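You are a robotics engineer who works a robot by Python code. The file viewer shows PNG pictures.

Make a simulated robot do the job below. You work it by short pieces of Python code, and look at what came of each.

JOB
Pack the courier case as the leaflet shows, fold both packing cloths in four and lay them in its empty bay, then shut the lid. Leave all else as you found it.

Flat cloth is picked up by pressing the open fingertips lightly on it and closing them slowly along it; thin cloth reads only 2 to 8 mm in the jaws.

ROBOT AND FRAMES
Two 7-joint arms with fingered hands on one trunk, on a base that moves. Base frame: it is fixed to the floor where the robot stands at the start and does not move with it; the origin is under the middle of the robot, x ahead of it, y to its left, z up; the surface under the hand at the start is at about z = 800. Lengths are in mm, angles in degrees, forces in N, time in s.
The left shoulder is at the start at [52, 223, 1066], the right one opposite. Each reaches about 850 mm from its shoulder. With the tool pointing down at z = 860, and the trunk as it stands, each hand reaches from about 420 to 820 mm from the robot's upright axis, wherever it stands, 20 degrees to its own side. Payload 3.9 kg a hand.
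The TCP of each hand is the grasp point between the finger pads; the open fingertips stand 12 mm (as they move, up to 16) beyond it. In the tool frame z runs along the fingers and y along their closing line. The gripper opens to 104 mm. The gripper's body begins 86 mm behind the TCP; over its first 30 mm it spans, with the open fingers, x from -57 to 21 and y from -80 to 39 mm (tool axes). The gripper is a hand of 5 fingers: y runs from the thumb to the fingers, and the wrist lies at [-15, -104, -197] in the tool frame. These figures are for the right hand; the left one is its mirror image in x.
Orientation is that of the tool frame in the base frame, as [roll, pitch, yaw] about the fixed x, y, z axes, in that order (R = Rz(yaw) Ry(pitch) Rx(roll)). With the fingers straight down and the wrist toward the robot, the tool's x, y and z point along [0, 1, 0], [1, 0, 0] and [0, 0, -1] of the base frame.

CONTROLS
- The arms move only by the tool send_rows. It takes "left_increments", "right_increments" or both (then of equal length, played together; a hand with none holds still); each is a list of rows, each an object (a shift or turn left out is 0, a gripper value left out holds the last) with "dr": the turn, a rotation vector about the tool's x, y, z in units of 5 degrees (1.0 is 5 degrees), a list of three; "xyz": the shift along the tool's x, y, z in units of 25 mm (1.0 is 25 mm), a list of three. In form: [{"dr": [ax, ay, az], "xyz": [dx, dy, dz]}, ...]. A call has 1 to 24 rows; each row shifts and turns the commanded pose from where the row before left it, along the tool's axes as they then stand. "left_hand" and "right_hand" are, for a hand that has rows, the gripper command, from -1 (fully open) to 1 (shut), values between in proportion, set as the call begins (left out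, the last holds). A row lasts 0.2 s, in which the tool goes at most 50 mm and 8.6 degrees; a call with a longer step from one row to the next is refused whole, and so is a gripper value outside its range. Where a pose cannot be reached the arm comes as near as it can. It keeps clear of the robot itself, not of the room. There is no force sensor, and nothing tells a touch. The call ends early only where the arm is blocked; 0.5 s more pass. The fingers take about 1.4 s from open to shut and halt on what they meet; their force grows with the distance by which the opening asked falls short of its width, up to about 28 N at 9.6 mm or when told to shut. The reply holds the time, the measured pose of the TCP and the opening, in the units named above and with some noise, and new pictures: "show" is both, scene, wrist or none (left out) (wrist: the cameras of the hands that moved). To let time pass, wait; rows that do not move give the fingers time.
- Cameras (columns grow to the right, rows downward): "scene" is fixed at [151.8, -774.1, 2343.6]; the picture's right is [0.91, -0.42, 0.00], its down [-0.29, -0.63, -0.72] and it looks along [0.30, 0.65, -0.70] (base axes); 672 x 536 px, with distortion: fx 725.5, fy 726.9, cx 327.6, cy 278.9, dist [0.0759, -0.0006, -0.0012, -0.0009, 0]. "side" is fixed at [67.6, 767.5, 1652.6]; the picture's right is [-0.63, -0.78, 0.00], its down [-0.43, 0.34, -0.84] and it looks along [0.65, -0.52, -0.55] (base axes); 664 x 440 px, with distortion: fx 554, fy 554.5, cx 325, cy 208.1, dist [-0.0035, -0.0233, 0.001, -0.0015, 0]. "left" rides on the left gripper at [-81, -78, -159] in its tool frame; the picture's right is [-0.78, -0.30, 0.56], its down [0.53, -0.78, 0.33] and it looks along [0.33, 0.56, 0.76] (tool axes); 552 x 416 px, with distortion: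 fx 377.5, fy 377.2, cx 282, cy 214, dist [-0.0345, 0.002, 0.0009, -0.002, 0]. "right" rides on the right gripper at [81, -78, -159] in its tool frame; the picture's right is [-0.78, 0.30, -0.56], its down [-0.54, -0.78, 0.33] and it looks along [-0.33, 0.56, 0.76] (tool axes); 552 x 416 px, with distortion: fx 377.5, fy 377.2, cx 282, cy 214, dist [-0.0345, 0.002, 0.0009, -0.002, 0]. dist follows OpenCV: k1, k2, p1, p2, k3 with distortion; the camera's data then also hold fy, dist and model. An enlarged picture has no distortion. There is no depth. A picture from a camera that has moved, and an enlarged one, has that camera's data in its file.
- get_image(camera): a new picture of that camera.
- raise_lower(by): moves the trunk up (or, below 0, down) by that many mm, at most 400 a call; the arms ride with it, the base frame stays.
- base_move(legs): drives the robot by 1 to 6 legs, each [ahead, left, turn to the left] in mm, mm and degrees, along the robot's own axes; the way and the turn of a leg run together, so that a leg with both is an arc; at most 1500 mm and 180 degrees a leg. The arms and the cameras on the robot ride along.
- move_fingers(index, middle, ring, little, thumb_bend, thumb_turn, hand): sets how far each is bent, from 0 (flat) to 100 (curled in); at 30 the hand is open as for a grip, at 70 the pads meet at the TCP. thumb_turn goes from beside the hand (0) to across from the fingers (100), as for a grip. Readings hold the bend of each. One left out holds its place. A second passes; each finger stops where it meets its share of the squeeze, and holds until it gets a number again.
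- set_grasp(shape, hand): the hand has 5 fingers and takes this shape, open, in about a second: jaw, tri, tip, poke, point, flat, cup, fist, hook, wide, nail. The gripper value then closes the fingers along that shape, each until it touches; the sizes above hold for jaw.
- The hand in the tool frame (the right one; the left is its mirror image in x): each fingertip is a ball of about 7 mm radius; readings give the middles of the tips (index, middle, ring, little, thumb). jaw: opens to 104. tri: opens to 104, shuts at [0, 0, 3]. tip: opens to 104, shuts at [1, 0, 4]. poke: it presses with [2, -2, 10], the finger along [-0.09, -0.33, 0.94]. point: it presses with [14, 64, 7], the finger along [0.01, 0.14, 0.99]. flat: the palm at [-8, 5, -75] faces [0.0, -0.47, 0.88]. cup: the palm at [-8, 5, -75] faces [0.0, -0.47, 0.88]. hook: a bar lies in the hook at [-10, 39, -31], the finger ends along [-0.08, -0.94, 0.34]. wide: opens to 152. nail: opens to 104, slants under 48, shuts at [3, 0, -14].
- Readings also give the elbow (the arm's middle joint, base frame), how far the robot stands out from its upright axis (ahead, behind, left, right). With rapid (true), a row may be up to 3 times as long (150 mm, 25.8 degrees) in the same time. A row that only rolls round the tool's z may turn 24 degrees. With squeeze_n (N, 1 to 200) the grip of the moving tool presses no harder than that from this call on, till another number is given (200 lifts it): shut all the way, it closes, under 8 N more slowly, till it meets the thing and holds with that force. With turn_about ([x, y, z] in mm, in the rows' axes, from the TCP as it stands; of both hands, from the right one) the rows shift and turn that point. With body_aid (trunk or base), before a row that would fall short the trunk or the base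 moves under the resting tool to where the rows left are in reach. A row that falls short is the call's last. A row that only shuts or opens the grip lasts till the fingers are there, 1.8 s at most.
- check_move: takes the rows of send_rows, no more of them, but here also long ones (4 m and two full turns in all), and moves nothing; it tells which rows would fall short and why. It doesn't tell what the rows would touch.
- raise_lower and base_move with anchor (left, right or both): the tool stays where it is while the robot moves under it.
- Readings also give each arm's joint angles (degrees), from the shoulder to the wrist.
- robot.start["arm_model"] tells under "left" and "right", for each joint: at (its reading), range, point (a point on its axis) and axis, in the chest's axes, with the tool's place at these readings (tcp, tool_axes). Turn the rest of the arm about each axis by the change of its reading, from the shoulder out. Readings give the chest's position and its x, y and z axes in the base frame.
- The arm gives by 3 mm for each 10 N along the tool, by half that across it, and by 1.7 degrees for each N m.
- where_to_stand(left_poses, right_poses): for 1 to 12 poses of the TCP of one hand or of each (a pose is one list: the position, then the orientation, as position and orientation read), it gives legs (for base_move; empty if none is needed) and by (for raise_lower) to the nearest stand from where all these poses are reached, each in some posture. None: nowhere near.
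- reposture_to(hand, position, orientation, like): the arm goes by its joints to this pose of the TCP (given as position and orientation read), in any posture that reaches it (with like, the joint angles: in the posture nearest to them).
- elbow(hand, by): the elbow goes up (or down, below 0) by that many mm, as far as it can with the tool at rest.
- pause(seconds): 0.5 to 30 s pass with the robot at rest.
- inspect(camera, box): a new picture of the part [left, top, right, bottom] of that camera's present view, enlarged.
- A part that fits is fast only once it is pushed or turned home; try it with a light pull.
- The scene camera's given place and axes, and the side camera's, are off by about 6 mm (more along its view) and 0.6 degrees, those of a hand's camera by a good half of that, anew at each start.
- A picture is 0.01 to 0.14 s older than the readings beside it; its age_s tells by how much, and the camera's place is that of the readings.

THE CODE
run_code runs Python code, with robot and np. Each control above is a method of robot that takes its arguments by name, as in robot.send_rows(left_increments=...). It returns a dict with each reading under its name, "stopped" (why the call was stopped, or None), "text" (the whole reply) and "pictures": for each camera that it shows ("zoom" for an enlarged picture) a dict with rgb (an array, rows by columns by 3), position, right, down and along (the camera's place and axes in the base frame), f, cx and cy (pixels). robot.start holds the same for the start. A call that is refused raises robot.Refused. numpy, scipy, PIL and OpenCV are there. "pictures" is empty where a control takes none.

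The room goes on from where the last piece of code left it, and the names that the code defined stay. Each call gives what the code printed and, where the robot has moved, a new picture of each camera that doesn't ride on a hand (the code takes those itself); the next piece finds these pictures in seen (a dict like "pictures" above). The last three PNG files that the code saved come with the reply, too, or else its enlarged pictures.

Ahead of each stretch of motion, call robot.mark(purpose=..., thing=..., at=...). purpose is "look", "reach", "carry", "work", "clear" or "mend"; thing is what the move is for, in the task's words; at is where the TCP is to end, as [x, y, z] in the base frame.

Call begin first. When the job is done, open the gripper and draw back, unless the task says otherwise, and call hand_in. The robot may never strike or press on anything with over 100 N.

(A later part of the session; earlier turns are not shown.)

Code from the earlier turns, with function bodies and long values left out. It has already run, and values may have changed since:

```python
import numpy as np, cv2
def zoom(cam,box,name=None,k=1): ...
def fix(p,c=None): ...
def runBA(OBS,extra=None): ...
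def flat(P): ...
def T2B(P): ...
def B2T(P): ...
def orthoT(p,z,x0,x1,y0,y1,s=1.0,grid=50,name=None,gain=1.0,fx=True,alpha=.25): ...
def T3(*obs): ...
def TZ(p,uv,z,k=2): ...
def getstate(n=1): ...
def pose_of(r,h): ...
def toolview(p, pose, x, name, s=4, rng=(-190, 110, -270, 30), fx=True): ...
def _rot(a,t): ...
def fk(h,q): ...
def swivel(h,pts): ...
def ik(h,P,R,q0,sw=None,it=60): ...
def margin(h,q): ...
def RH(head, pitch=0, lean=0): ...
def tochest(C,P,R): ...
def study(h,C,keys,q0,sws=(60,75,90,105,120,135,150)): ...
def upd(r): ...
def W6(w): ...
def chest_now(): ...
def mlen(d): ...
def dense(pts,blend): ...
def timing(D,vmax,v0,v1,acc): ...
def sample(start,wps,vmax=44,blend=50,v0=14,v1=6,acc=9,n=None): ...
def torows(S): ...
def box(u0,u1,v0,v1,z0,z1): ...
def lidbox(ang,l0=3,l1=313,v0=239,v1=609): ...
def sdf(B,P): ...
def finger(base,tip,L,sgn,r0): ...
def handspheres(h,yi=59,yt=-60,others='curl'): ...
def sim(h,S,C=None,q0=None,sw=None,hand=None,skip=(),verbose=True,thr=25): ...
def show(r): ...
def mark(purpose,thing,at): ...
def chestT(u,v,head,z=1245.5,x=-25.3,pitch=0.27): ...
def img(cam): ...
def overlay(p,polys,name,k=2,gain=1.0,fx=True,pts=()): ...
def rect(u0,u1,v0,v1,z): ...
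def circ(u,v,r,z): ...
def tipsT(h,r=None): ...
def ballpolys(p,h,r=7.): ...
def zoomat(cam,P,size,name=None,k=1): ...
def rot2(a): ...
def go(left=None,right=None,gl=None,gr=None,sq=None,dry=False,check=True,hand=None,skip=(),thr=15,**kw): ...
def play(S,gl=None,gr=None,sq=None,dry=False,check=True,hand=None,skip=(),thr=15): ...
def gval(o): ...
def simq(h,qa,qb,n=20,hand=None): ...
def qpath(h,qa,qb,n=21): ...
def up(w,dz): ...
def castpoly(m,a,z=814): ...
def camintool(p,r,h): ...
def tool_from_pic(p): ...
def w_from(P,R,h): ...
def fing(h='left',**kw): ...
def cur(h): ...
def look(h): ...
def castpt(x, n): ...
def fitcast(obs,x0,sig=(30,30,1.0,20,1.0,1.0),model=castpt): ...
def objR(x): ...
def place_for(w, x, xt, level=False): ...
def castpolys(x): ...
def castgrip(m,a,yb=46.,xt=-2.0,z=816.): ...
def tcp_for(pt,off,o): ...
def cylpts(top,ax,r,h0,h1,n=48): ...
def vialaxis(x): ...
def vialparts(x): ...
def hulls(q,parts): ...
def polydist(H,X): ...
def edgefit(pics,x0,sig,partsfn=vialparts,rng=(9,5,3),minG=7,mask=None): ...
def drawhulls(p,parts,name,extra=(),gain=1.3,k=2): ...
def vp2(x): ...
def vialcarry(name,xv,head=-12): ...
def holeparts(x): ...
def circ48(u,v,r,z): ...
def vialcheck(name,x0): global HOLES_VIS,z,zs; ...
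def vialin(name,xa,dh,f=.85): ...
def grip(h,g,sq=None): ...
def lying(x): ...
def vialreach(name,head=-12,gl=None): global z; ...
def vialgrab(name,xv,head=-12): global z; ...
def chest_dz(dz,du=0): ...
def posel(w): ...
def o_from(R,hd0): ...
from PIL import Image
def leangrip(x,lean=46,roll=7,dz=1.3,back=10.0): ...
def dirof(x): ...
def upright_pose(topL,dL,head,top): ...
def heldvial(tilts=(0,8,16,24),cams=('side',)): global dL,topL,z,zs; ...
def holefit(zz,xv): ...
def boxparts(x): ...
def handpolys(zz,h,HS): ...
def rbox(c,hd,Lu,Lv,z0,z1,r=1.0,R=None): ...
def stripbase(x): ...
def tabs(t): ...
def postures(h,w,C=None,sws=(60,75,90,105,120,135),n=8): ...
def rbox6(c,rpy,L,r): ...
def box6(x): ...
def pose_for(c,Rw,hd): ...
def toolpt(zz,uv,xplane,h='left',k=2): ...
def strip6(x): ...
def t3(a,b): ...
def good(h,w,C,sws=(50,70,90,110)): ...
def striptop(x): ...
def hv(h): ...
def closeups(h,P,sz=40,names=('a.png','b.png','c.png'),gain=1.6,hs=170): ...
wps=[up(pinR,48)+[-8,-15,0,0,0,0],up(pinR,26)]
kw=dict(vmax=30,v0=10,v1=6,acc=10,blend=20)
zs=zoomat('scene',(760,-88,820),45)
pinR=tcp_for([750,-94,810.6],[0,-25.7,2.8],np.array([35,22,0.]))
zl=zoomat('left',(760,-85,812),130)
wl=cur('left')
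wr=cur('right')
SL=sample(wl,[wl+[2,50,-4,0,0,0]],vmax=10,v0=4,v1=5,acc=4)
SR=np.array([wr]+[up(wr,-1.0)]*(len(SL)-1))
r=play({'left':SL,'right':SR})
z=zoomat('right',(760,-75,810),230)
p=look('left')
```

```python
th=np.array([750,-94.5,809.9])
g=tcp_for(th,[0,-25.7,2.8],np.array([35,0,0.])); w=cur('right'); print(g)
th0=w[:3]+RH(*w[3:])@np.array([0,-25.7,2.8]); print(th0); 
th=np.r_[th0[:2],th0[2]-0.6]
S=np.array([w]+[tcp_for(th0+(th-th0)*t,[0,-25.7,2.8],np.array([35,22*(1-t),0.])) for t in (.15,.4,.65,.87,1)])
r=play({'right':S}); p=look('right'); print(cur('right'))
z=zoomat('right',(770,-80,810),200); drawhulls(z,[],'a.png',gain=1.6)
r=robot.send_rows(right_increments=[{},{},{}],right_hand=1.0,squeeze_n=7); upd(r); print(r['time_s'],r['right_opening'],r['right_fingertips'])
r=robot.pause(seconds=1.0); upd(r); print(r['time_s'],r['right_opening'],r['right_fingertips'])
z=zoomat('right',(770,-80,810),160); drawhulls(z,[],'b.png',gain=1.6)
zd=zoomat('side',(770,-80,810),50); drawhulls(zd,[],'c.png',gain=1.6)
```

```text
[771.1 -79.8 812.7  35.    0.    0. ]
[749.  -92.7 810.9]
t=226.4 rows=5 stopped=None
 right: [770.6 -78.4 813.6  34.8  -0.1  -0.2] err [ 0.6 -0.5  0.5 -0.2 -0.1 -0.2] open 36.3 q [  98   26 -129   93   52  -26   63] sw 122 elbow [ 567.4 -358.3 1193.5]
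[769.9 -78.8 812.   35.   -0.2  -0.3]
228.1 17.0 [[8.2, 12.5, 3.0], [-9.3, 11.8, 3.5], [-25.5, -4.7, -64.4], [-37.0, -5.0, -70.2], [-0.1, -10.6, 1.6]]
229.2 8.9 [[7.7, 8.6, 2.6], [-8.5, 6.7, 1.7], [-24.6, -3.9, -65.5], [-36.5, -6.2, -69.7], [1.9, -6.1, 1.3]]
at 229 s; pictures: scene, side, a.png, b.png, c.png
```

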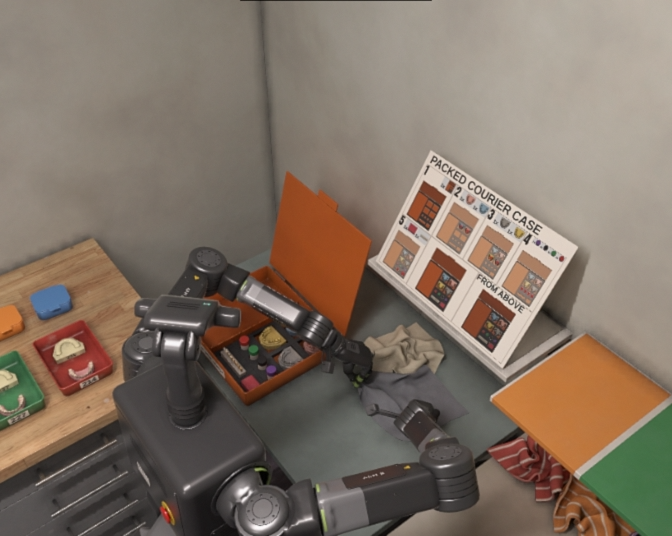

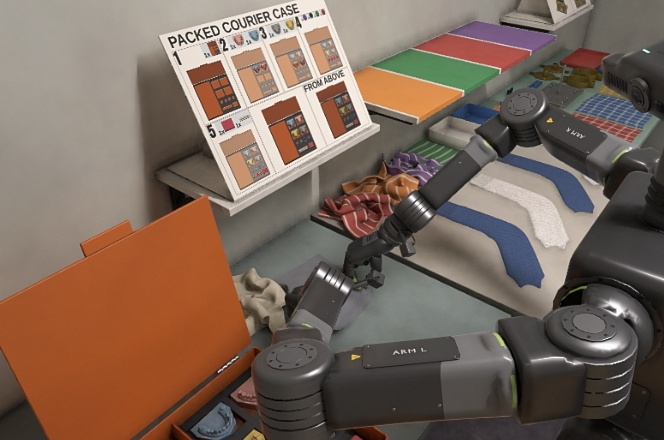

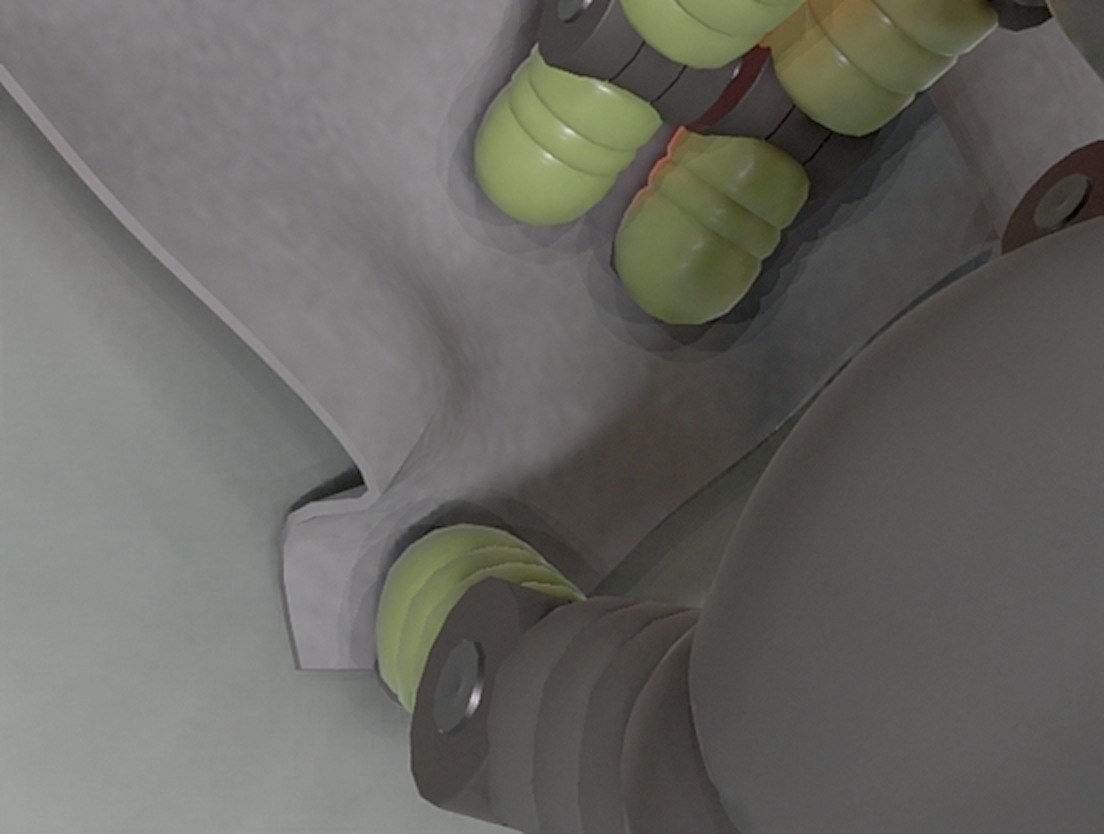

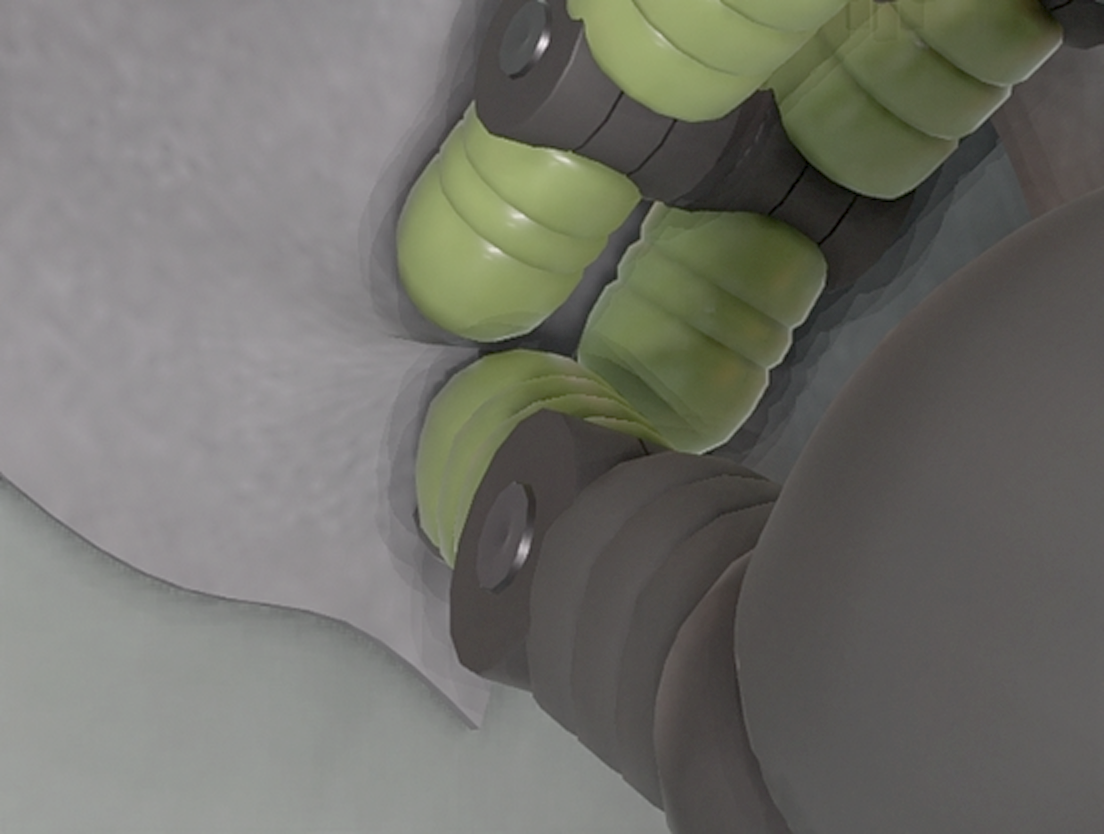

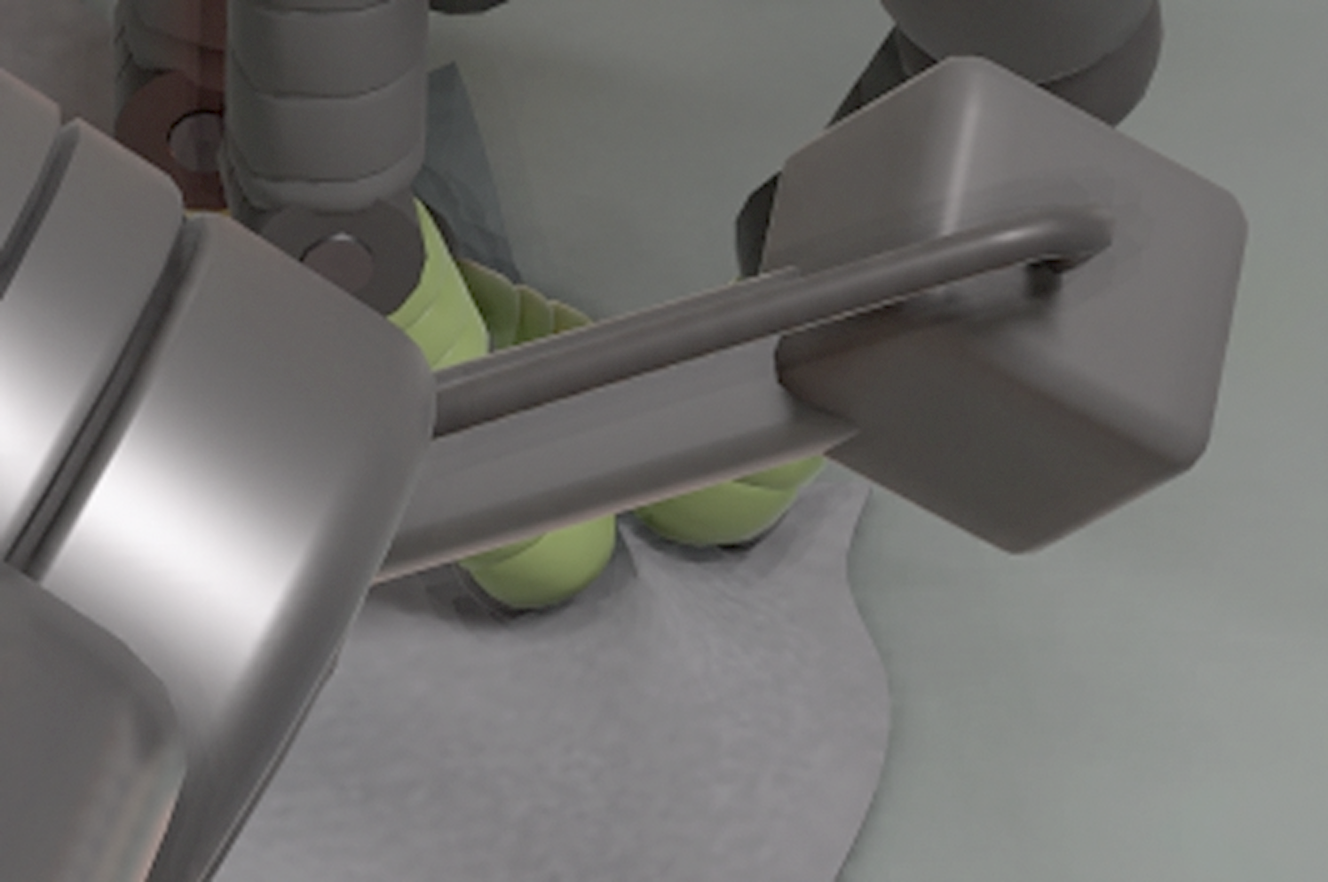

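```python
r=grip('right',1,20); print(r['right_fingertips'])
wl=cur('left'); wr=cur('right')
mark('work','grey cloth',[660,0,1055])
r=go(left=[np.r_[742,110,852,-30,0,0]],right=[np.r_[752,-83,848,33,0,0]],vmax=10,v0=4,v1=8,acc=4); print(r['right_fingertips'])
z=img('right'); drawhulls(z,[],'a.png',gain=1.5)
zs=zoomat('scene',(830,10,820),170,name='b.png',k=2)
```

```text
t 230.7 None open 2.0 [8.9 4.8 2.7] [ 0.4  1.4 -0.6]
[[8.9, 4.8, 2.7], [-12.0, 2.2, 1.7], [-24.8, -4.1, -65.1], [-36.5, -6.2, -69.7], [0.4, 1.4, -0.6]]
t=232.2 rows=5 stopped=None
 left: [742.7 110.  851.2 -29.9   0.2  -0.1] err [ 0.7 -0.  -0.8  0.1  0.2 -0.1] open 0.0 q [  84   43 -102  105   51  -46   49] sw 97 elbow [ 510.6  427.7 1134.1]
 right: [751.9 -83.8 848.1  33.2  -0.2   0.2] err [-0.1 -0.8  0.1  0.2 -0.2  0.2] open 2.1 q [ 100   32 -124  101   53  -34   62] sw 116 elbow [ 553.6 -388.2 1200.6]
[[8.9, 4.8, 2.7], [-12.0, 2.2, 1.7], [-24.8, -4.1, -65.1], [-36.5, -6.2, -69.7], [0.4, 1.4, -0.6]]
at 232 s; pictures: scene, side, a.png, b.png
```

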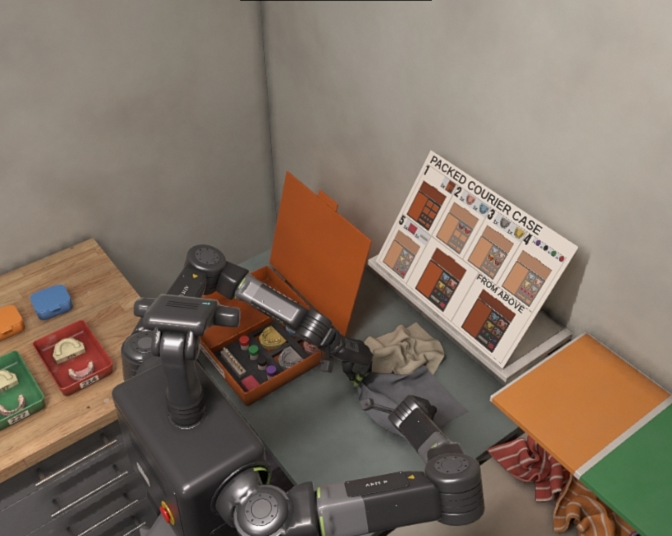

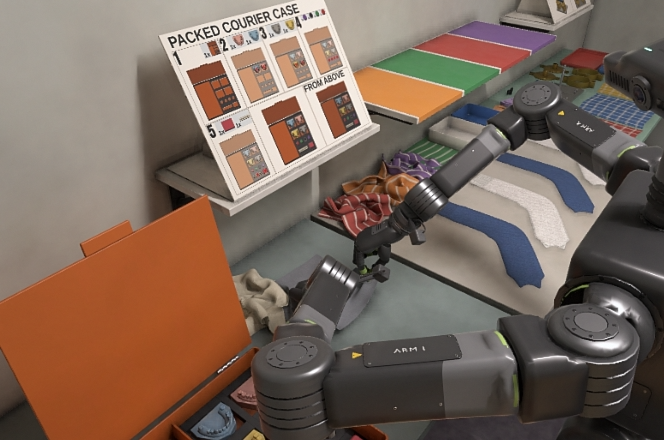

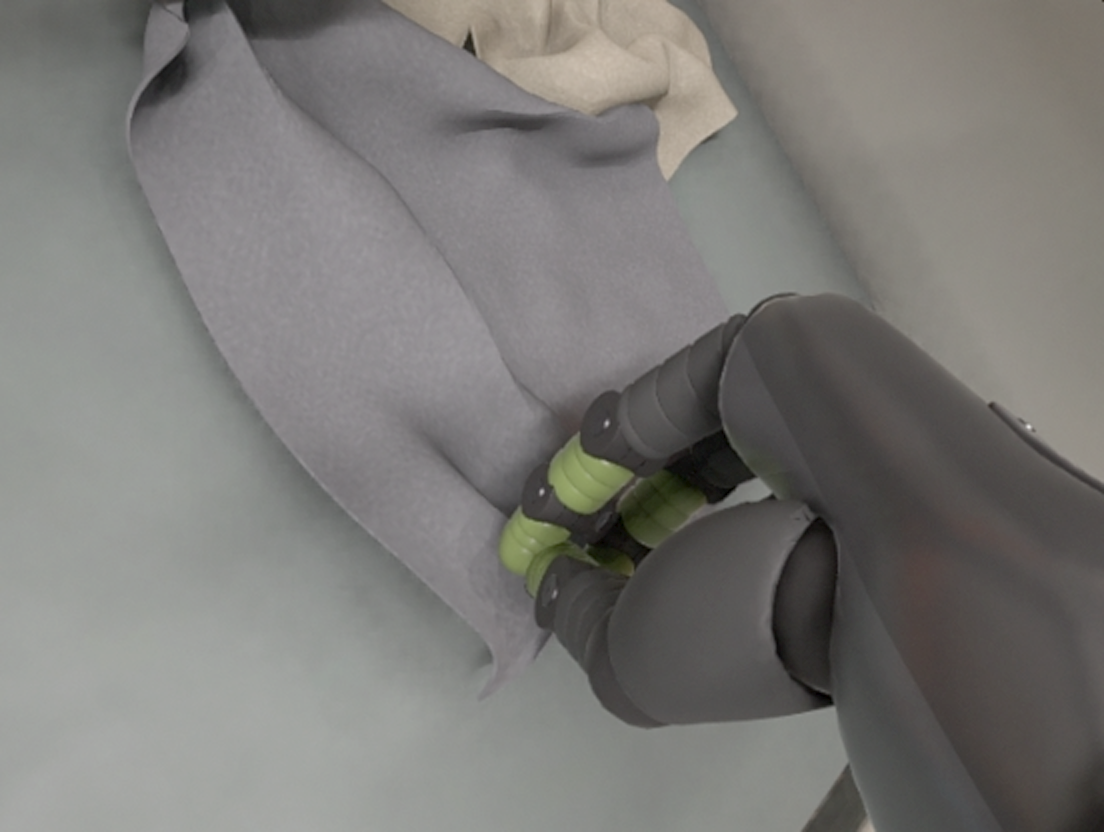

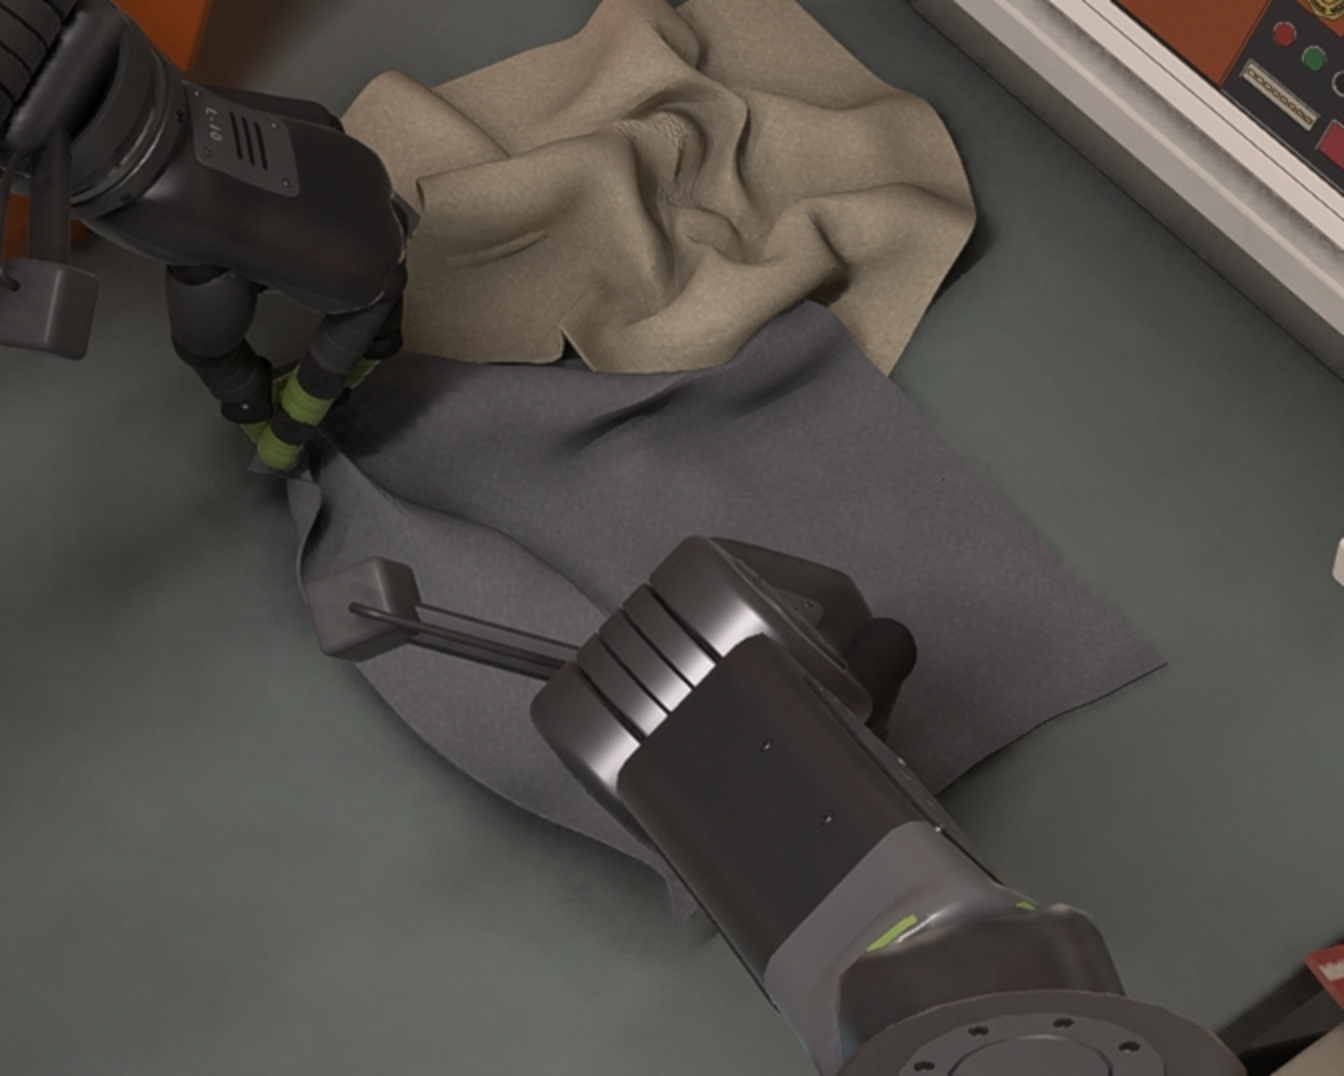

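```python
def pair(u,v0,z,sep=197,hl=-30,hr=31,pitch=0,du=0): return np.r_[u+du/2,v0+sep/2,z,hl,pitch,0],np.r_[u-du/2,v0-sep/2,z,hr,pitch,0]
W=[pair(700,0,895),pair(672,-5,975),pair(662,-5,1050)]
kw=dict(vmax=26,v0=8,v1=4,acc=5,blend=50)
hands={'left':handspheres('left',5,-5,'tri'),'right':handspheres('right',5,-5,'tri')}
go(left=[w[0] for w in W],right=[w[1] for w in W],dry=True,hand=hands,skip=('greycloth','beigecloth'),thr=40,**kw)
```

```text
left n=12 margin(18, 'j4', 9) fails[] q_end [111  49 -97 125  76 -64  53] {'table/index': (39.5, 0), 'table/middle': (39.0, 0)}
right n=12 margin(19, 'j4', 8) fails[] q_end [ 132   42 -121  125   81  -48   57] {'table/index': (36.4, 0), 'table/thumb': (37.9, 0), 'table/middle': (35.8, 0)}
every row is in reach
left fingertips at the last pose, as now bent (base frame): [[624.0, 220.0, 1047.0], [633.0, 238.0, 1046.0], [632.0, 254.0, 1115.0], [634.0, 266.0, 1121.0], [626.0, 230.0, 1048.0]]
right fingertips at the last pose, as now bent (base frame): [[666.0, 48.0, 1047.0], [678.0, 31.0, 1048.0], [682.0, 17.0, 1115.0], [689.0, 7.0, 1120.0], [669.0, 40.0, 1051.0]]
at 232 s; pictures: scene, side
```

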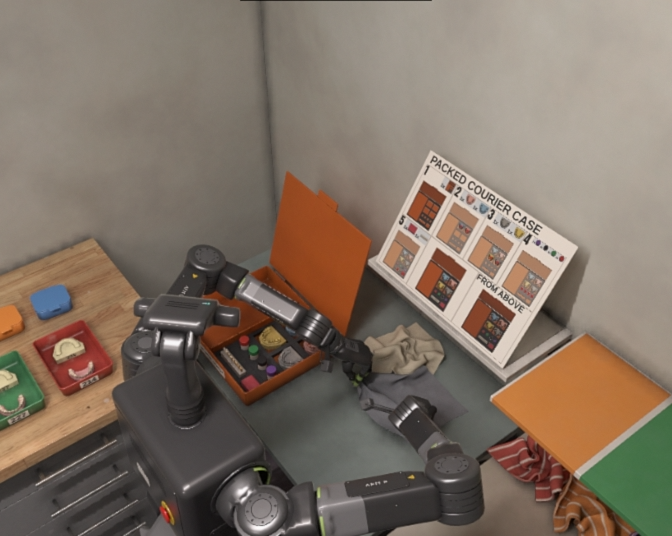

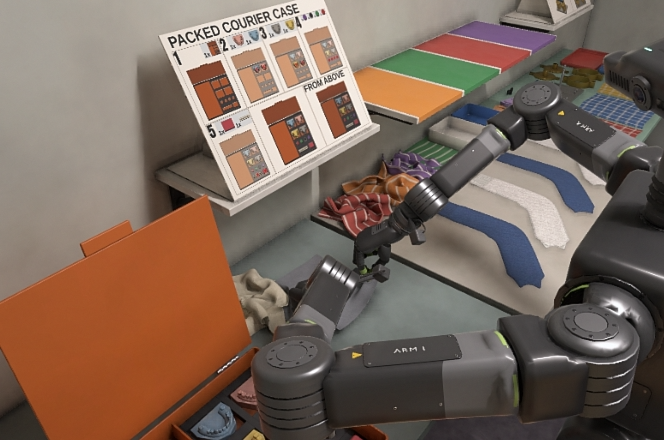

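```python
r=go(left=[w[0] for w in W],right=[w[1] for w in W],**kw)
def views(c,sz=170):
    global zs,zd,pl_,pr_
    pl_=look('left'); pr_=look('right'); zs=zoomat('scene',c,sz); zd=zoomat('side',c,sz*1.45)
    drawhulls(zs,[],'a.png',gain=1.4); drawhulls(zd,[],'b.png',gain=1.4)
    Image.fromarray((np.hstack([pl_['rgb'],pr_['rgb']])*1.35).clip(0,255).astype(np.uint8)).resize((1656,624)).save('c.png')
views((665,-5,930))
```

```text
t=235.1 rows=12 stopped=None
 left: [ 663.3   92.9 1049.4  -29.9   -0.1    0. ] err [ 1.3 -0.6 -0.6  0.1 -0.1  0. ] open 0.0 q [107  48 -91 125  75 -68  52] sw 94 elbow [ 489.3  449.9 1231.9]
 right: [ 660.6 -102.1 1049.4   30.7    0.     0. ] err [-1.4  1.4 -0.6 -0.3  0.   0. ] open 2.1 q [ 128   44 -116  125   80  -52   56] sw 112 elbow [ 471.5 -445.1 1312.2]
at 236 s; pictures: scene, side, a.png, b.png, c.png
```

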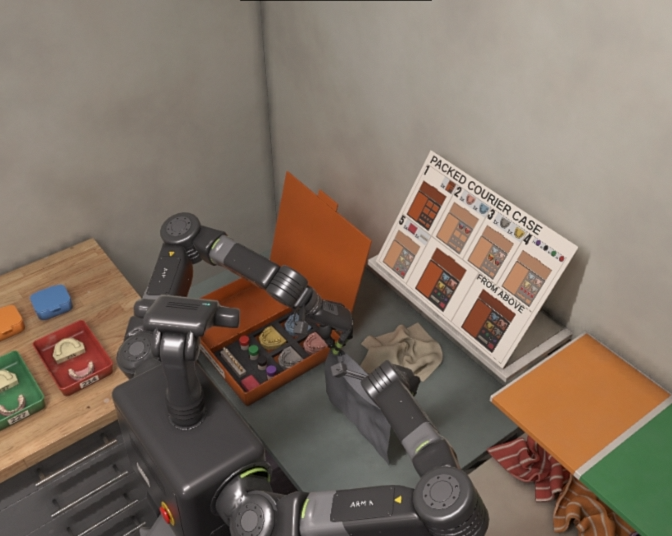

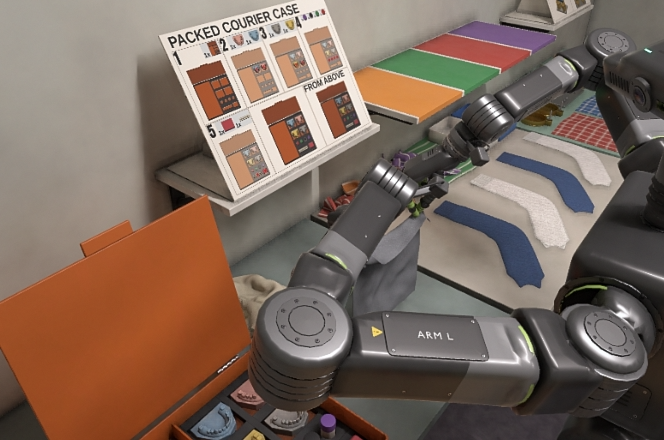

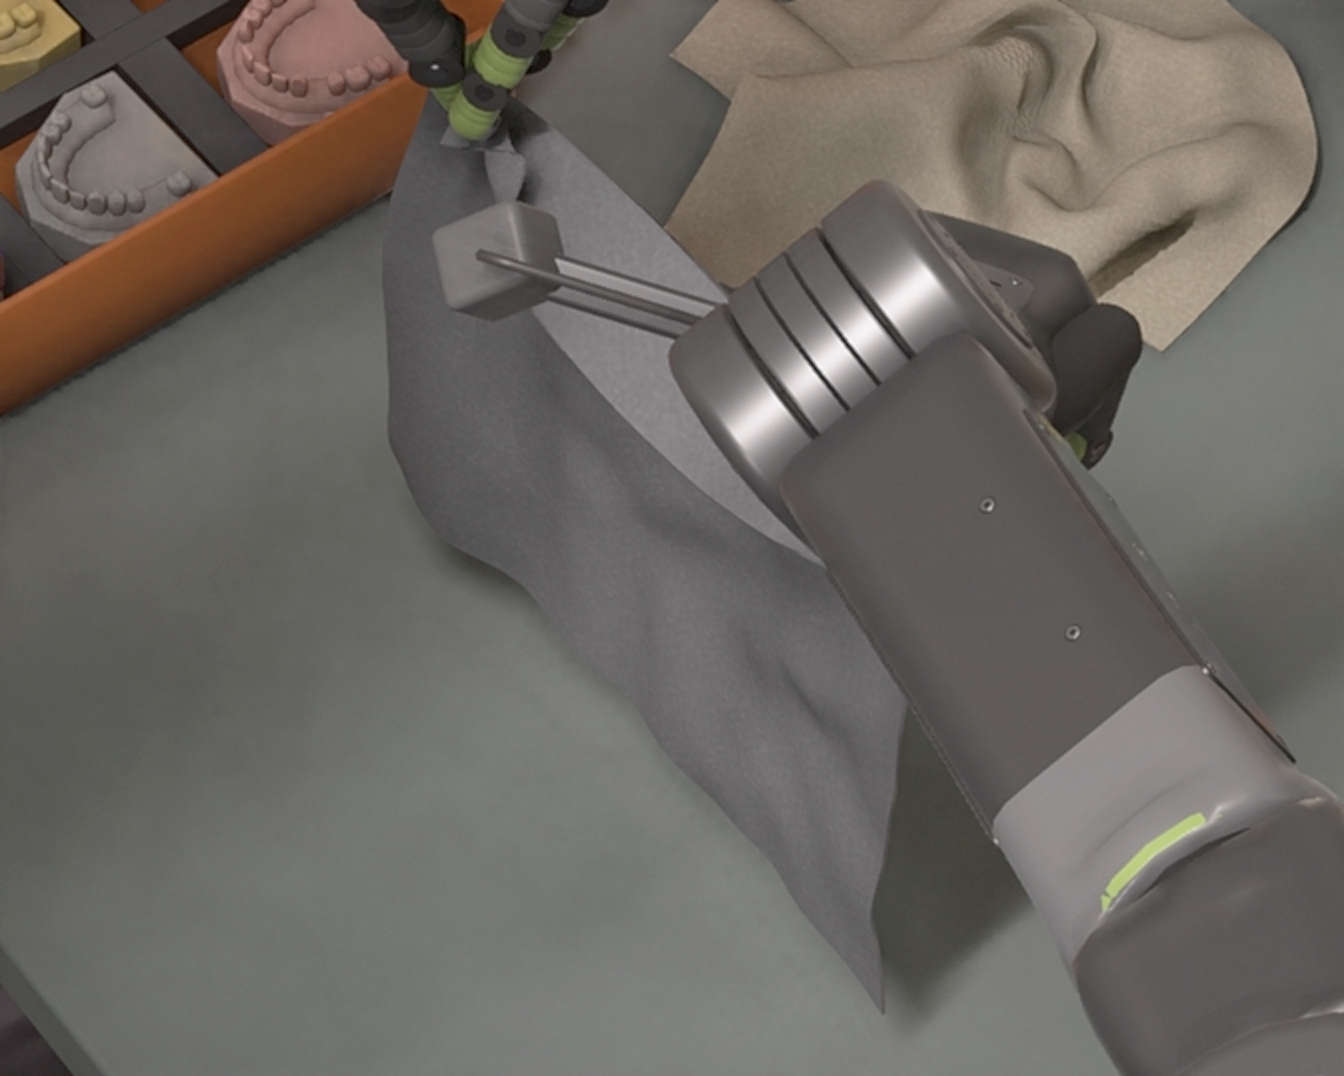

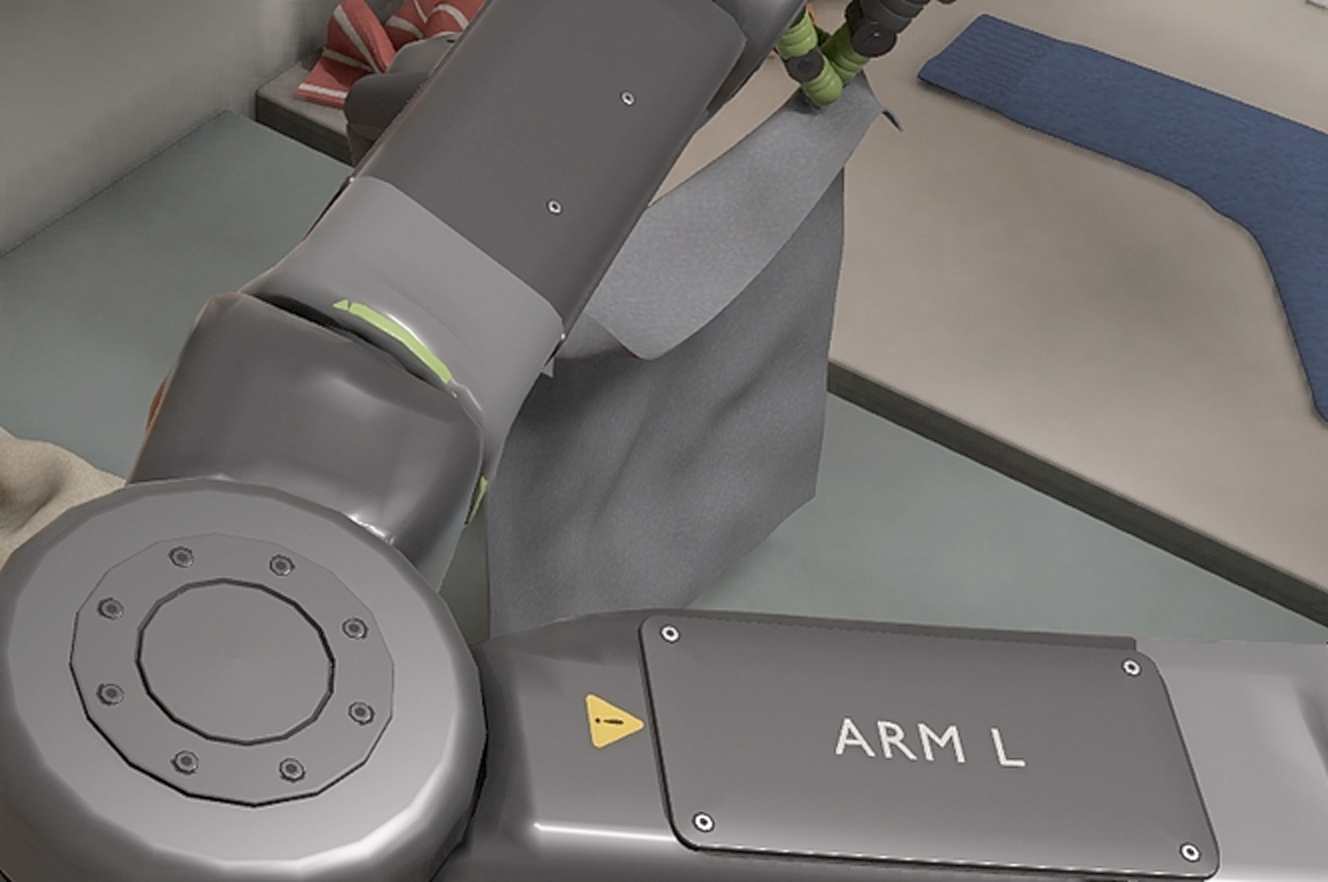

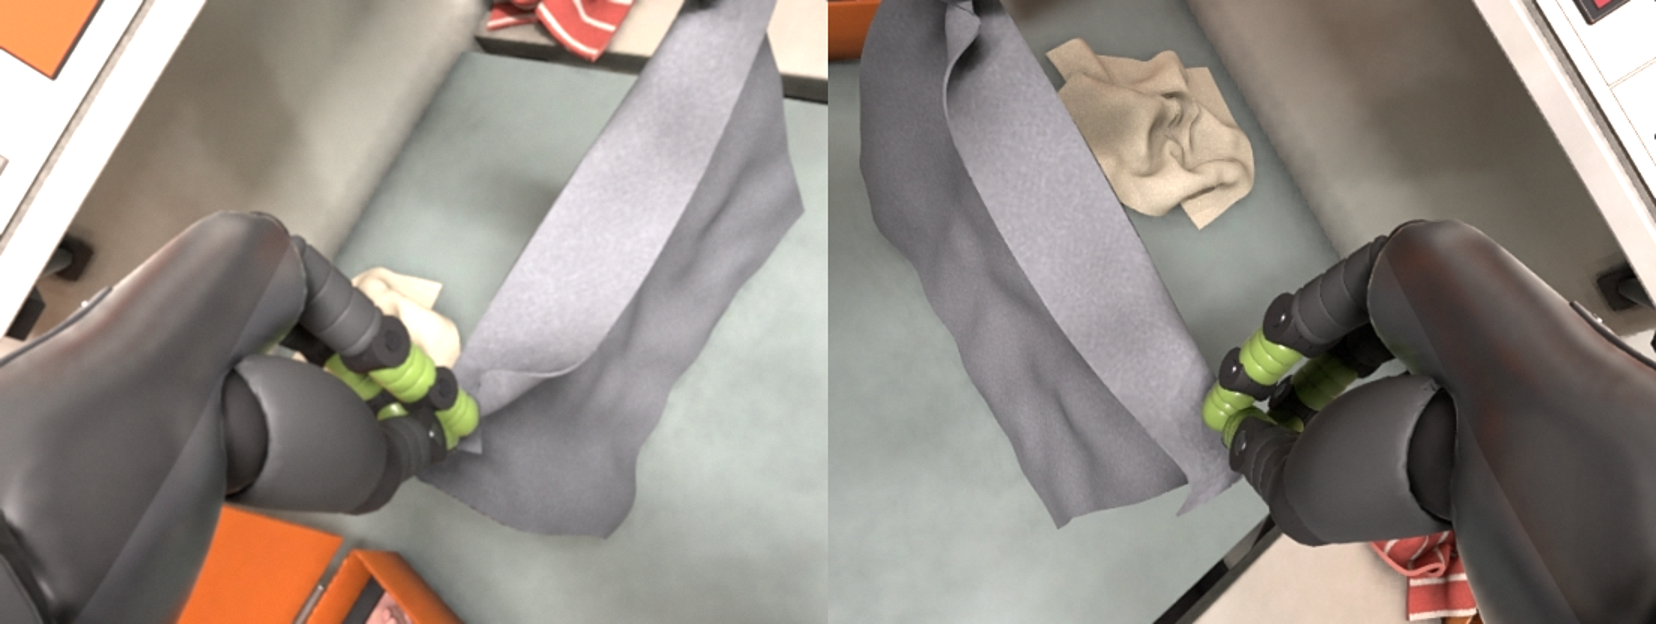

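```python
pl_=look('left'); pr_=look('right')
zs=zoomat('scene',(665,-5,860),120); zl=zoom('left',[280,250,470,390]); zr=zoom('right',[0,0,280,380])
drawhulls(zs,[],'a.png',gain=1.5); drawhulls(zl,[],'b.png',gain=1.3); drawhulls(pr_,[],'c.png',gain=1.3)
```

```text
at 237 s; pictures: a.png, b.png, c.png
```

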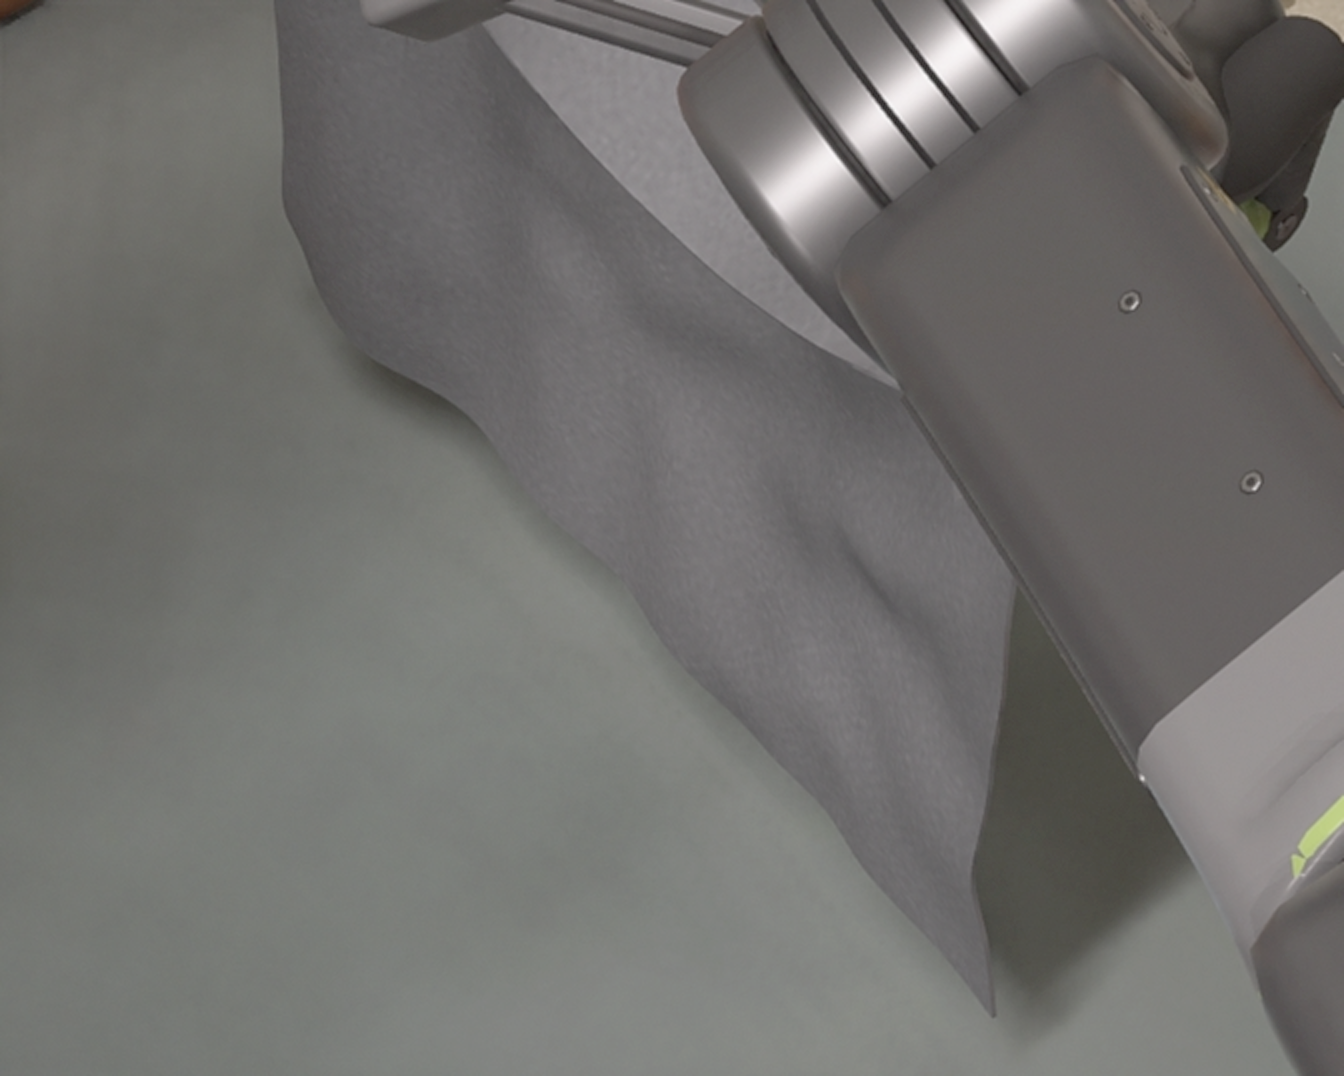

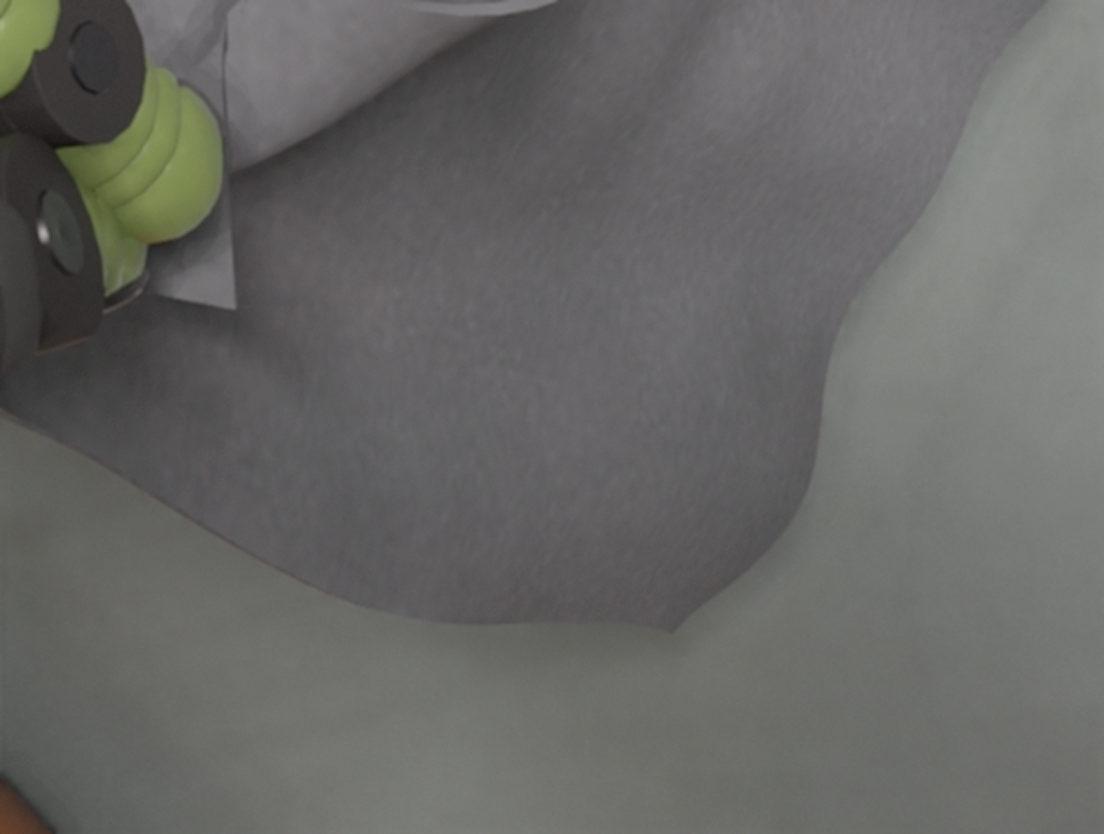

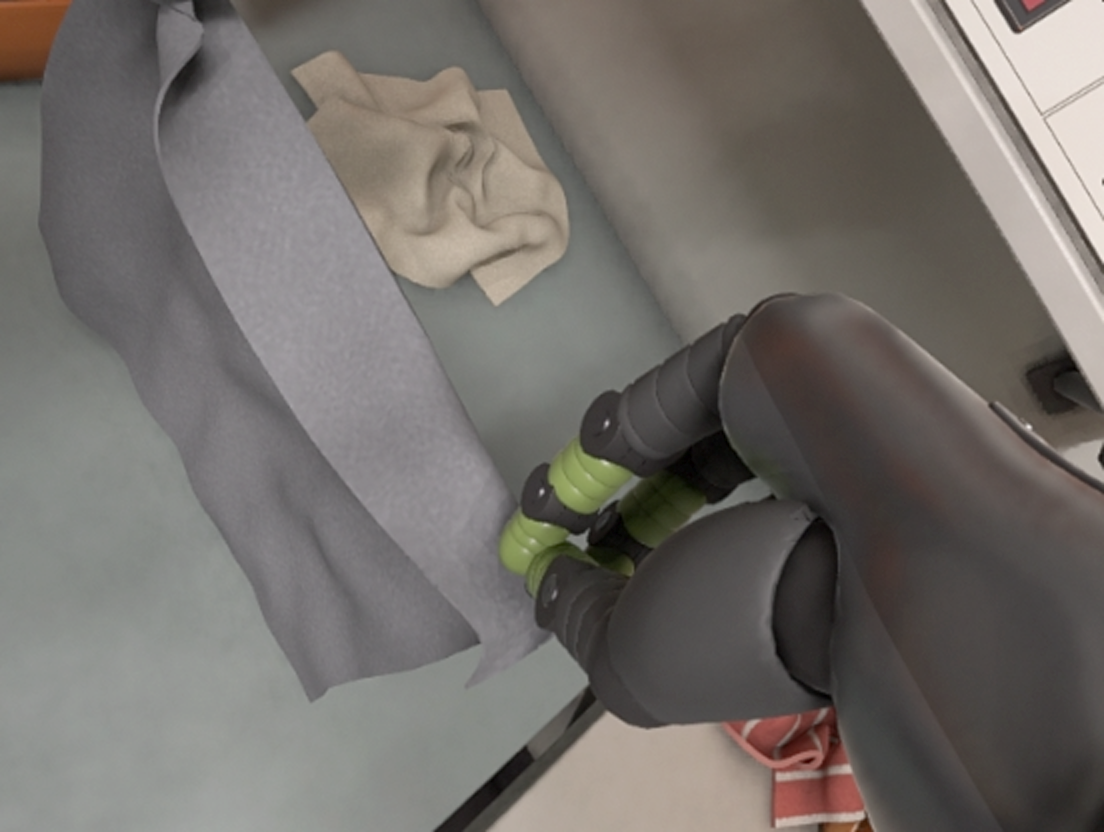

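```python
print('BR',T3((zs,(994,1017),2),(pr_,(311,701),2)))
print('BL',T3((zs,(286,205),2),(zl,(673,633),2)))
print('hem',T3((zs,(365,352),2),(zl,(805,495),2)))
print('right tip',T3((pr_,(467,687),2),(zd,(901,130),2)))
print('left tip',T3((zl,(236,309),2),(zd,(552,376),2)))
print(cur('left'),cur('right'))
```

```text
BR (array([ 657.8, -120.1,  828.3]), [[-1.0, 0.5], [0.5, -0.2]])
BL (array([650., 119., 864.]), [[0.3, -0.1], [0.3, 0.4]])
hem (array([652.2,  92.8, 835.4]), [[-0.2, 0.1], [-0.2, -0.3]])
right tip (array([ 639.5, -115.4, 1024.3]), [[1.3, -1.2], [1.0, 0.7]])
left tip (array([ 651.7,   92.4, 1029.9]), [[-2.2, -1.2], [0.5, 0.5]])
[ 663.2   91.9 1049.7  -29.9   -0.1   -0.1] [ 660.5 -102.7 1049.3   30.9    0.    -0. ]
at 237 s; pictures: none, as the robot has not moved
```

```python
zb=zoomat('scene',(900,120,810),130); orthoT(zb,803,760,1066,-20,260,s=3.6,grid=20,name='a.png',gain=1.2)
W=[pair(622,-5,1036),pair(622,-5,1022),pair(650,-5,1000),pair(690,-5,976),pair(738,-5,966)]
kw=dict(vmax=16,v0=6,v1=5,acc=5,blend=18)
go(left=[w[0] for w in W],right=[w[1] for w in W],dry=True,hand=hands,skip=('greycloth','beigecloth'),thr=40,**kw)
```

```text
left n=13 margin(10, 'j4', 4) fails[] q_end [ 95  44 -95 110  66 -58  44] {}
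right n=13 margin(11, 'j4', 3) fails[] q_end [ 113   39 -118  110   71  -44   51] {}
every row is in reach
left fingertips at the last pose, as now bent (base frame): [[696.0, 237.0, 964.0], [705.0, 255.0, 963.0], [705.0, 271.0, 1032.0], [707.0, 283.0, 1038.0], [698.0, 247.0, 965.0]]
right fingertips at the last pose, as now bent (base frame): [[742.0, 63.0, 964.0], [755.0, 46.0, 965.0], [758.0, 32.0, 1032.0], [765.0, 22.0, 1037.0], [745.0, 55.0, 968.0]]
at 237 s; pictures: scene, side, a.png
```

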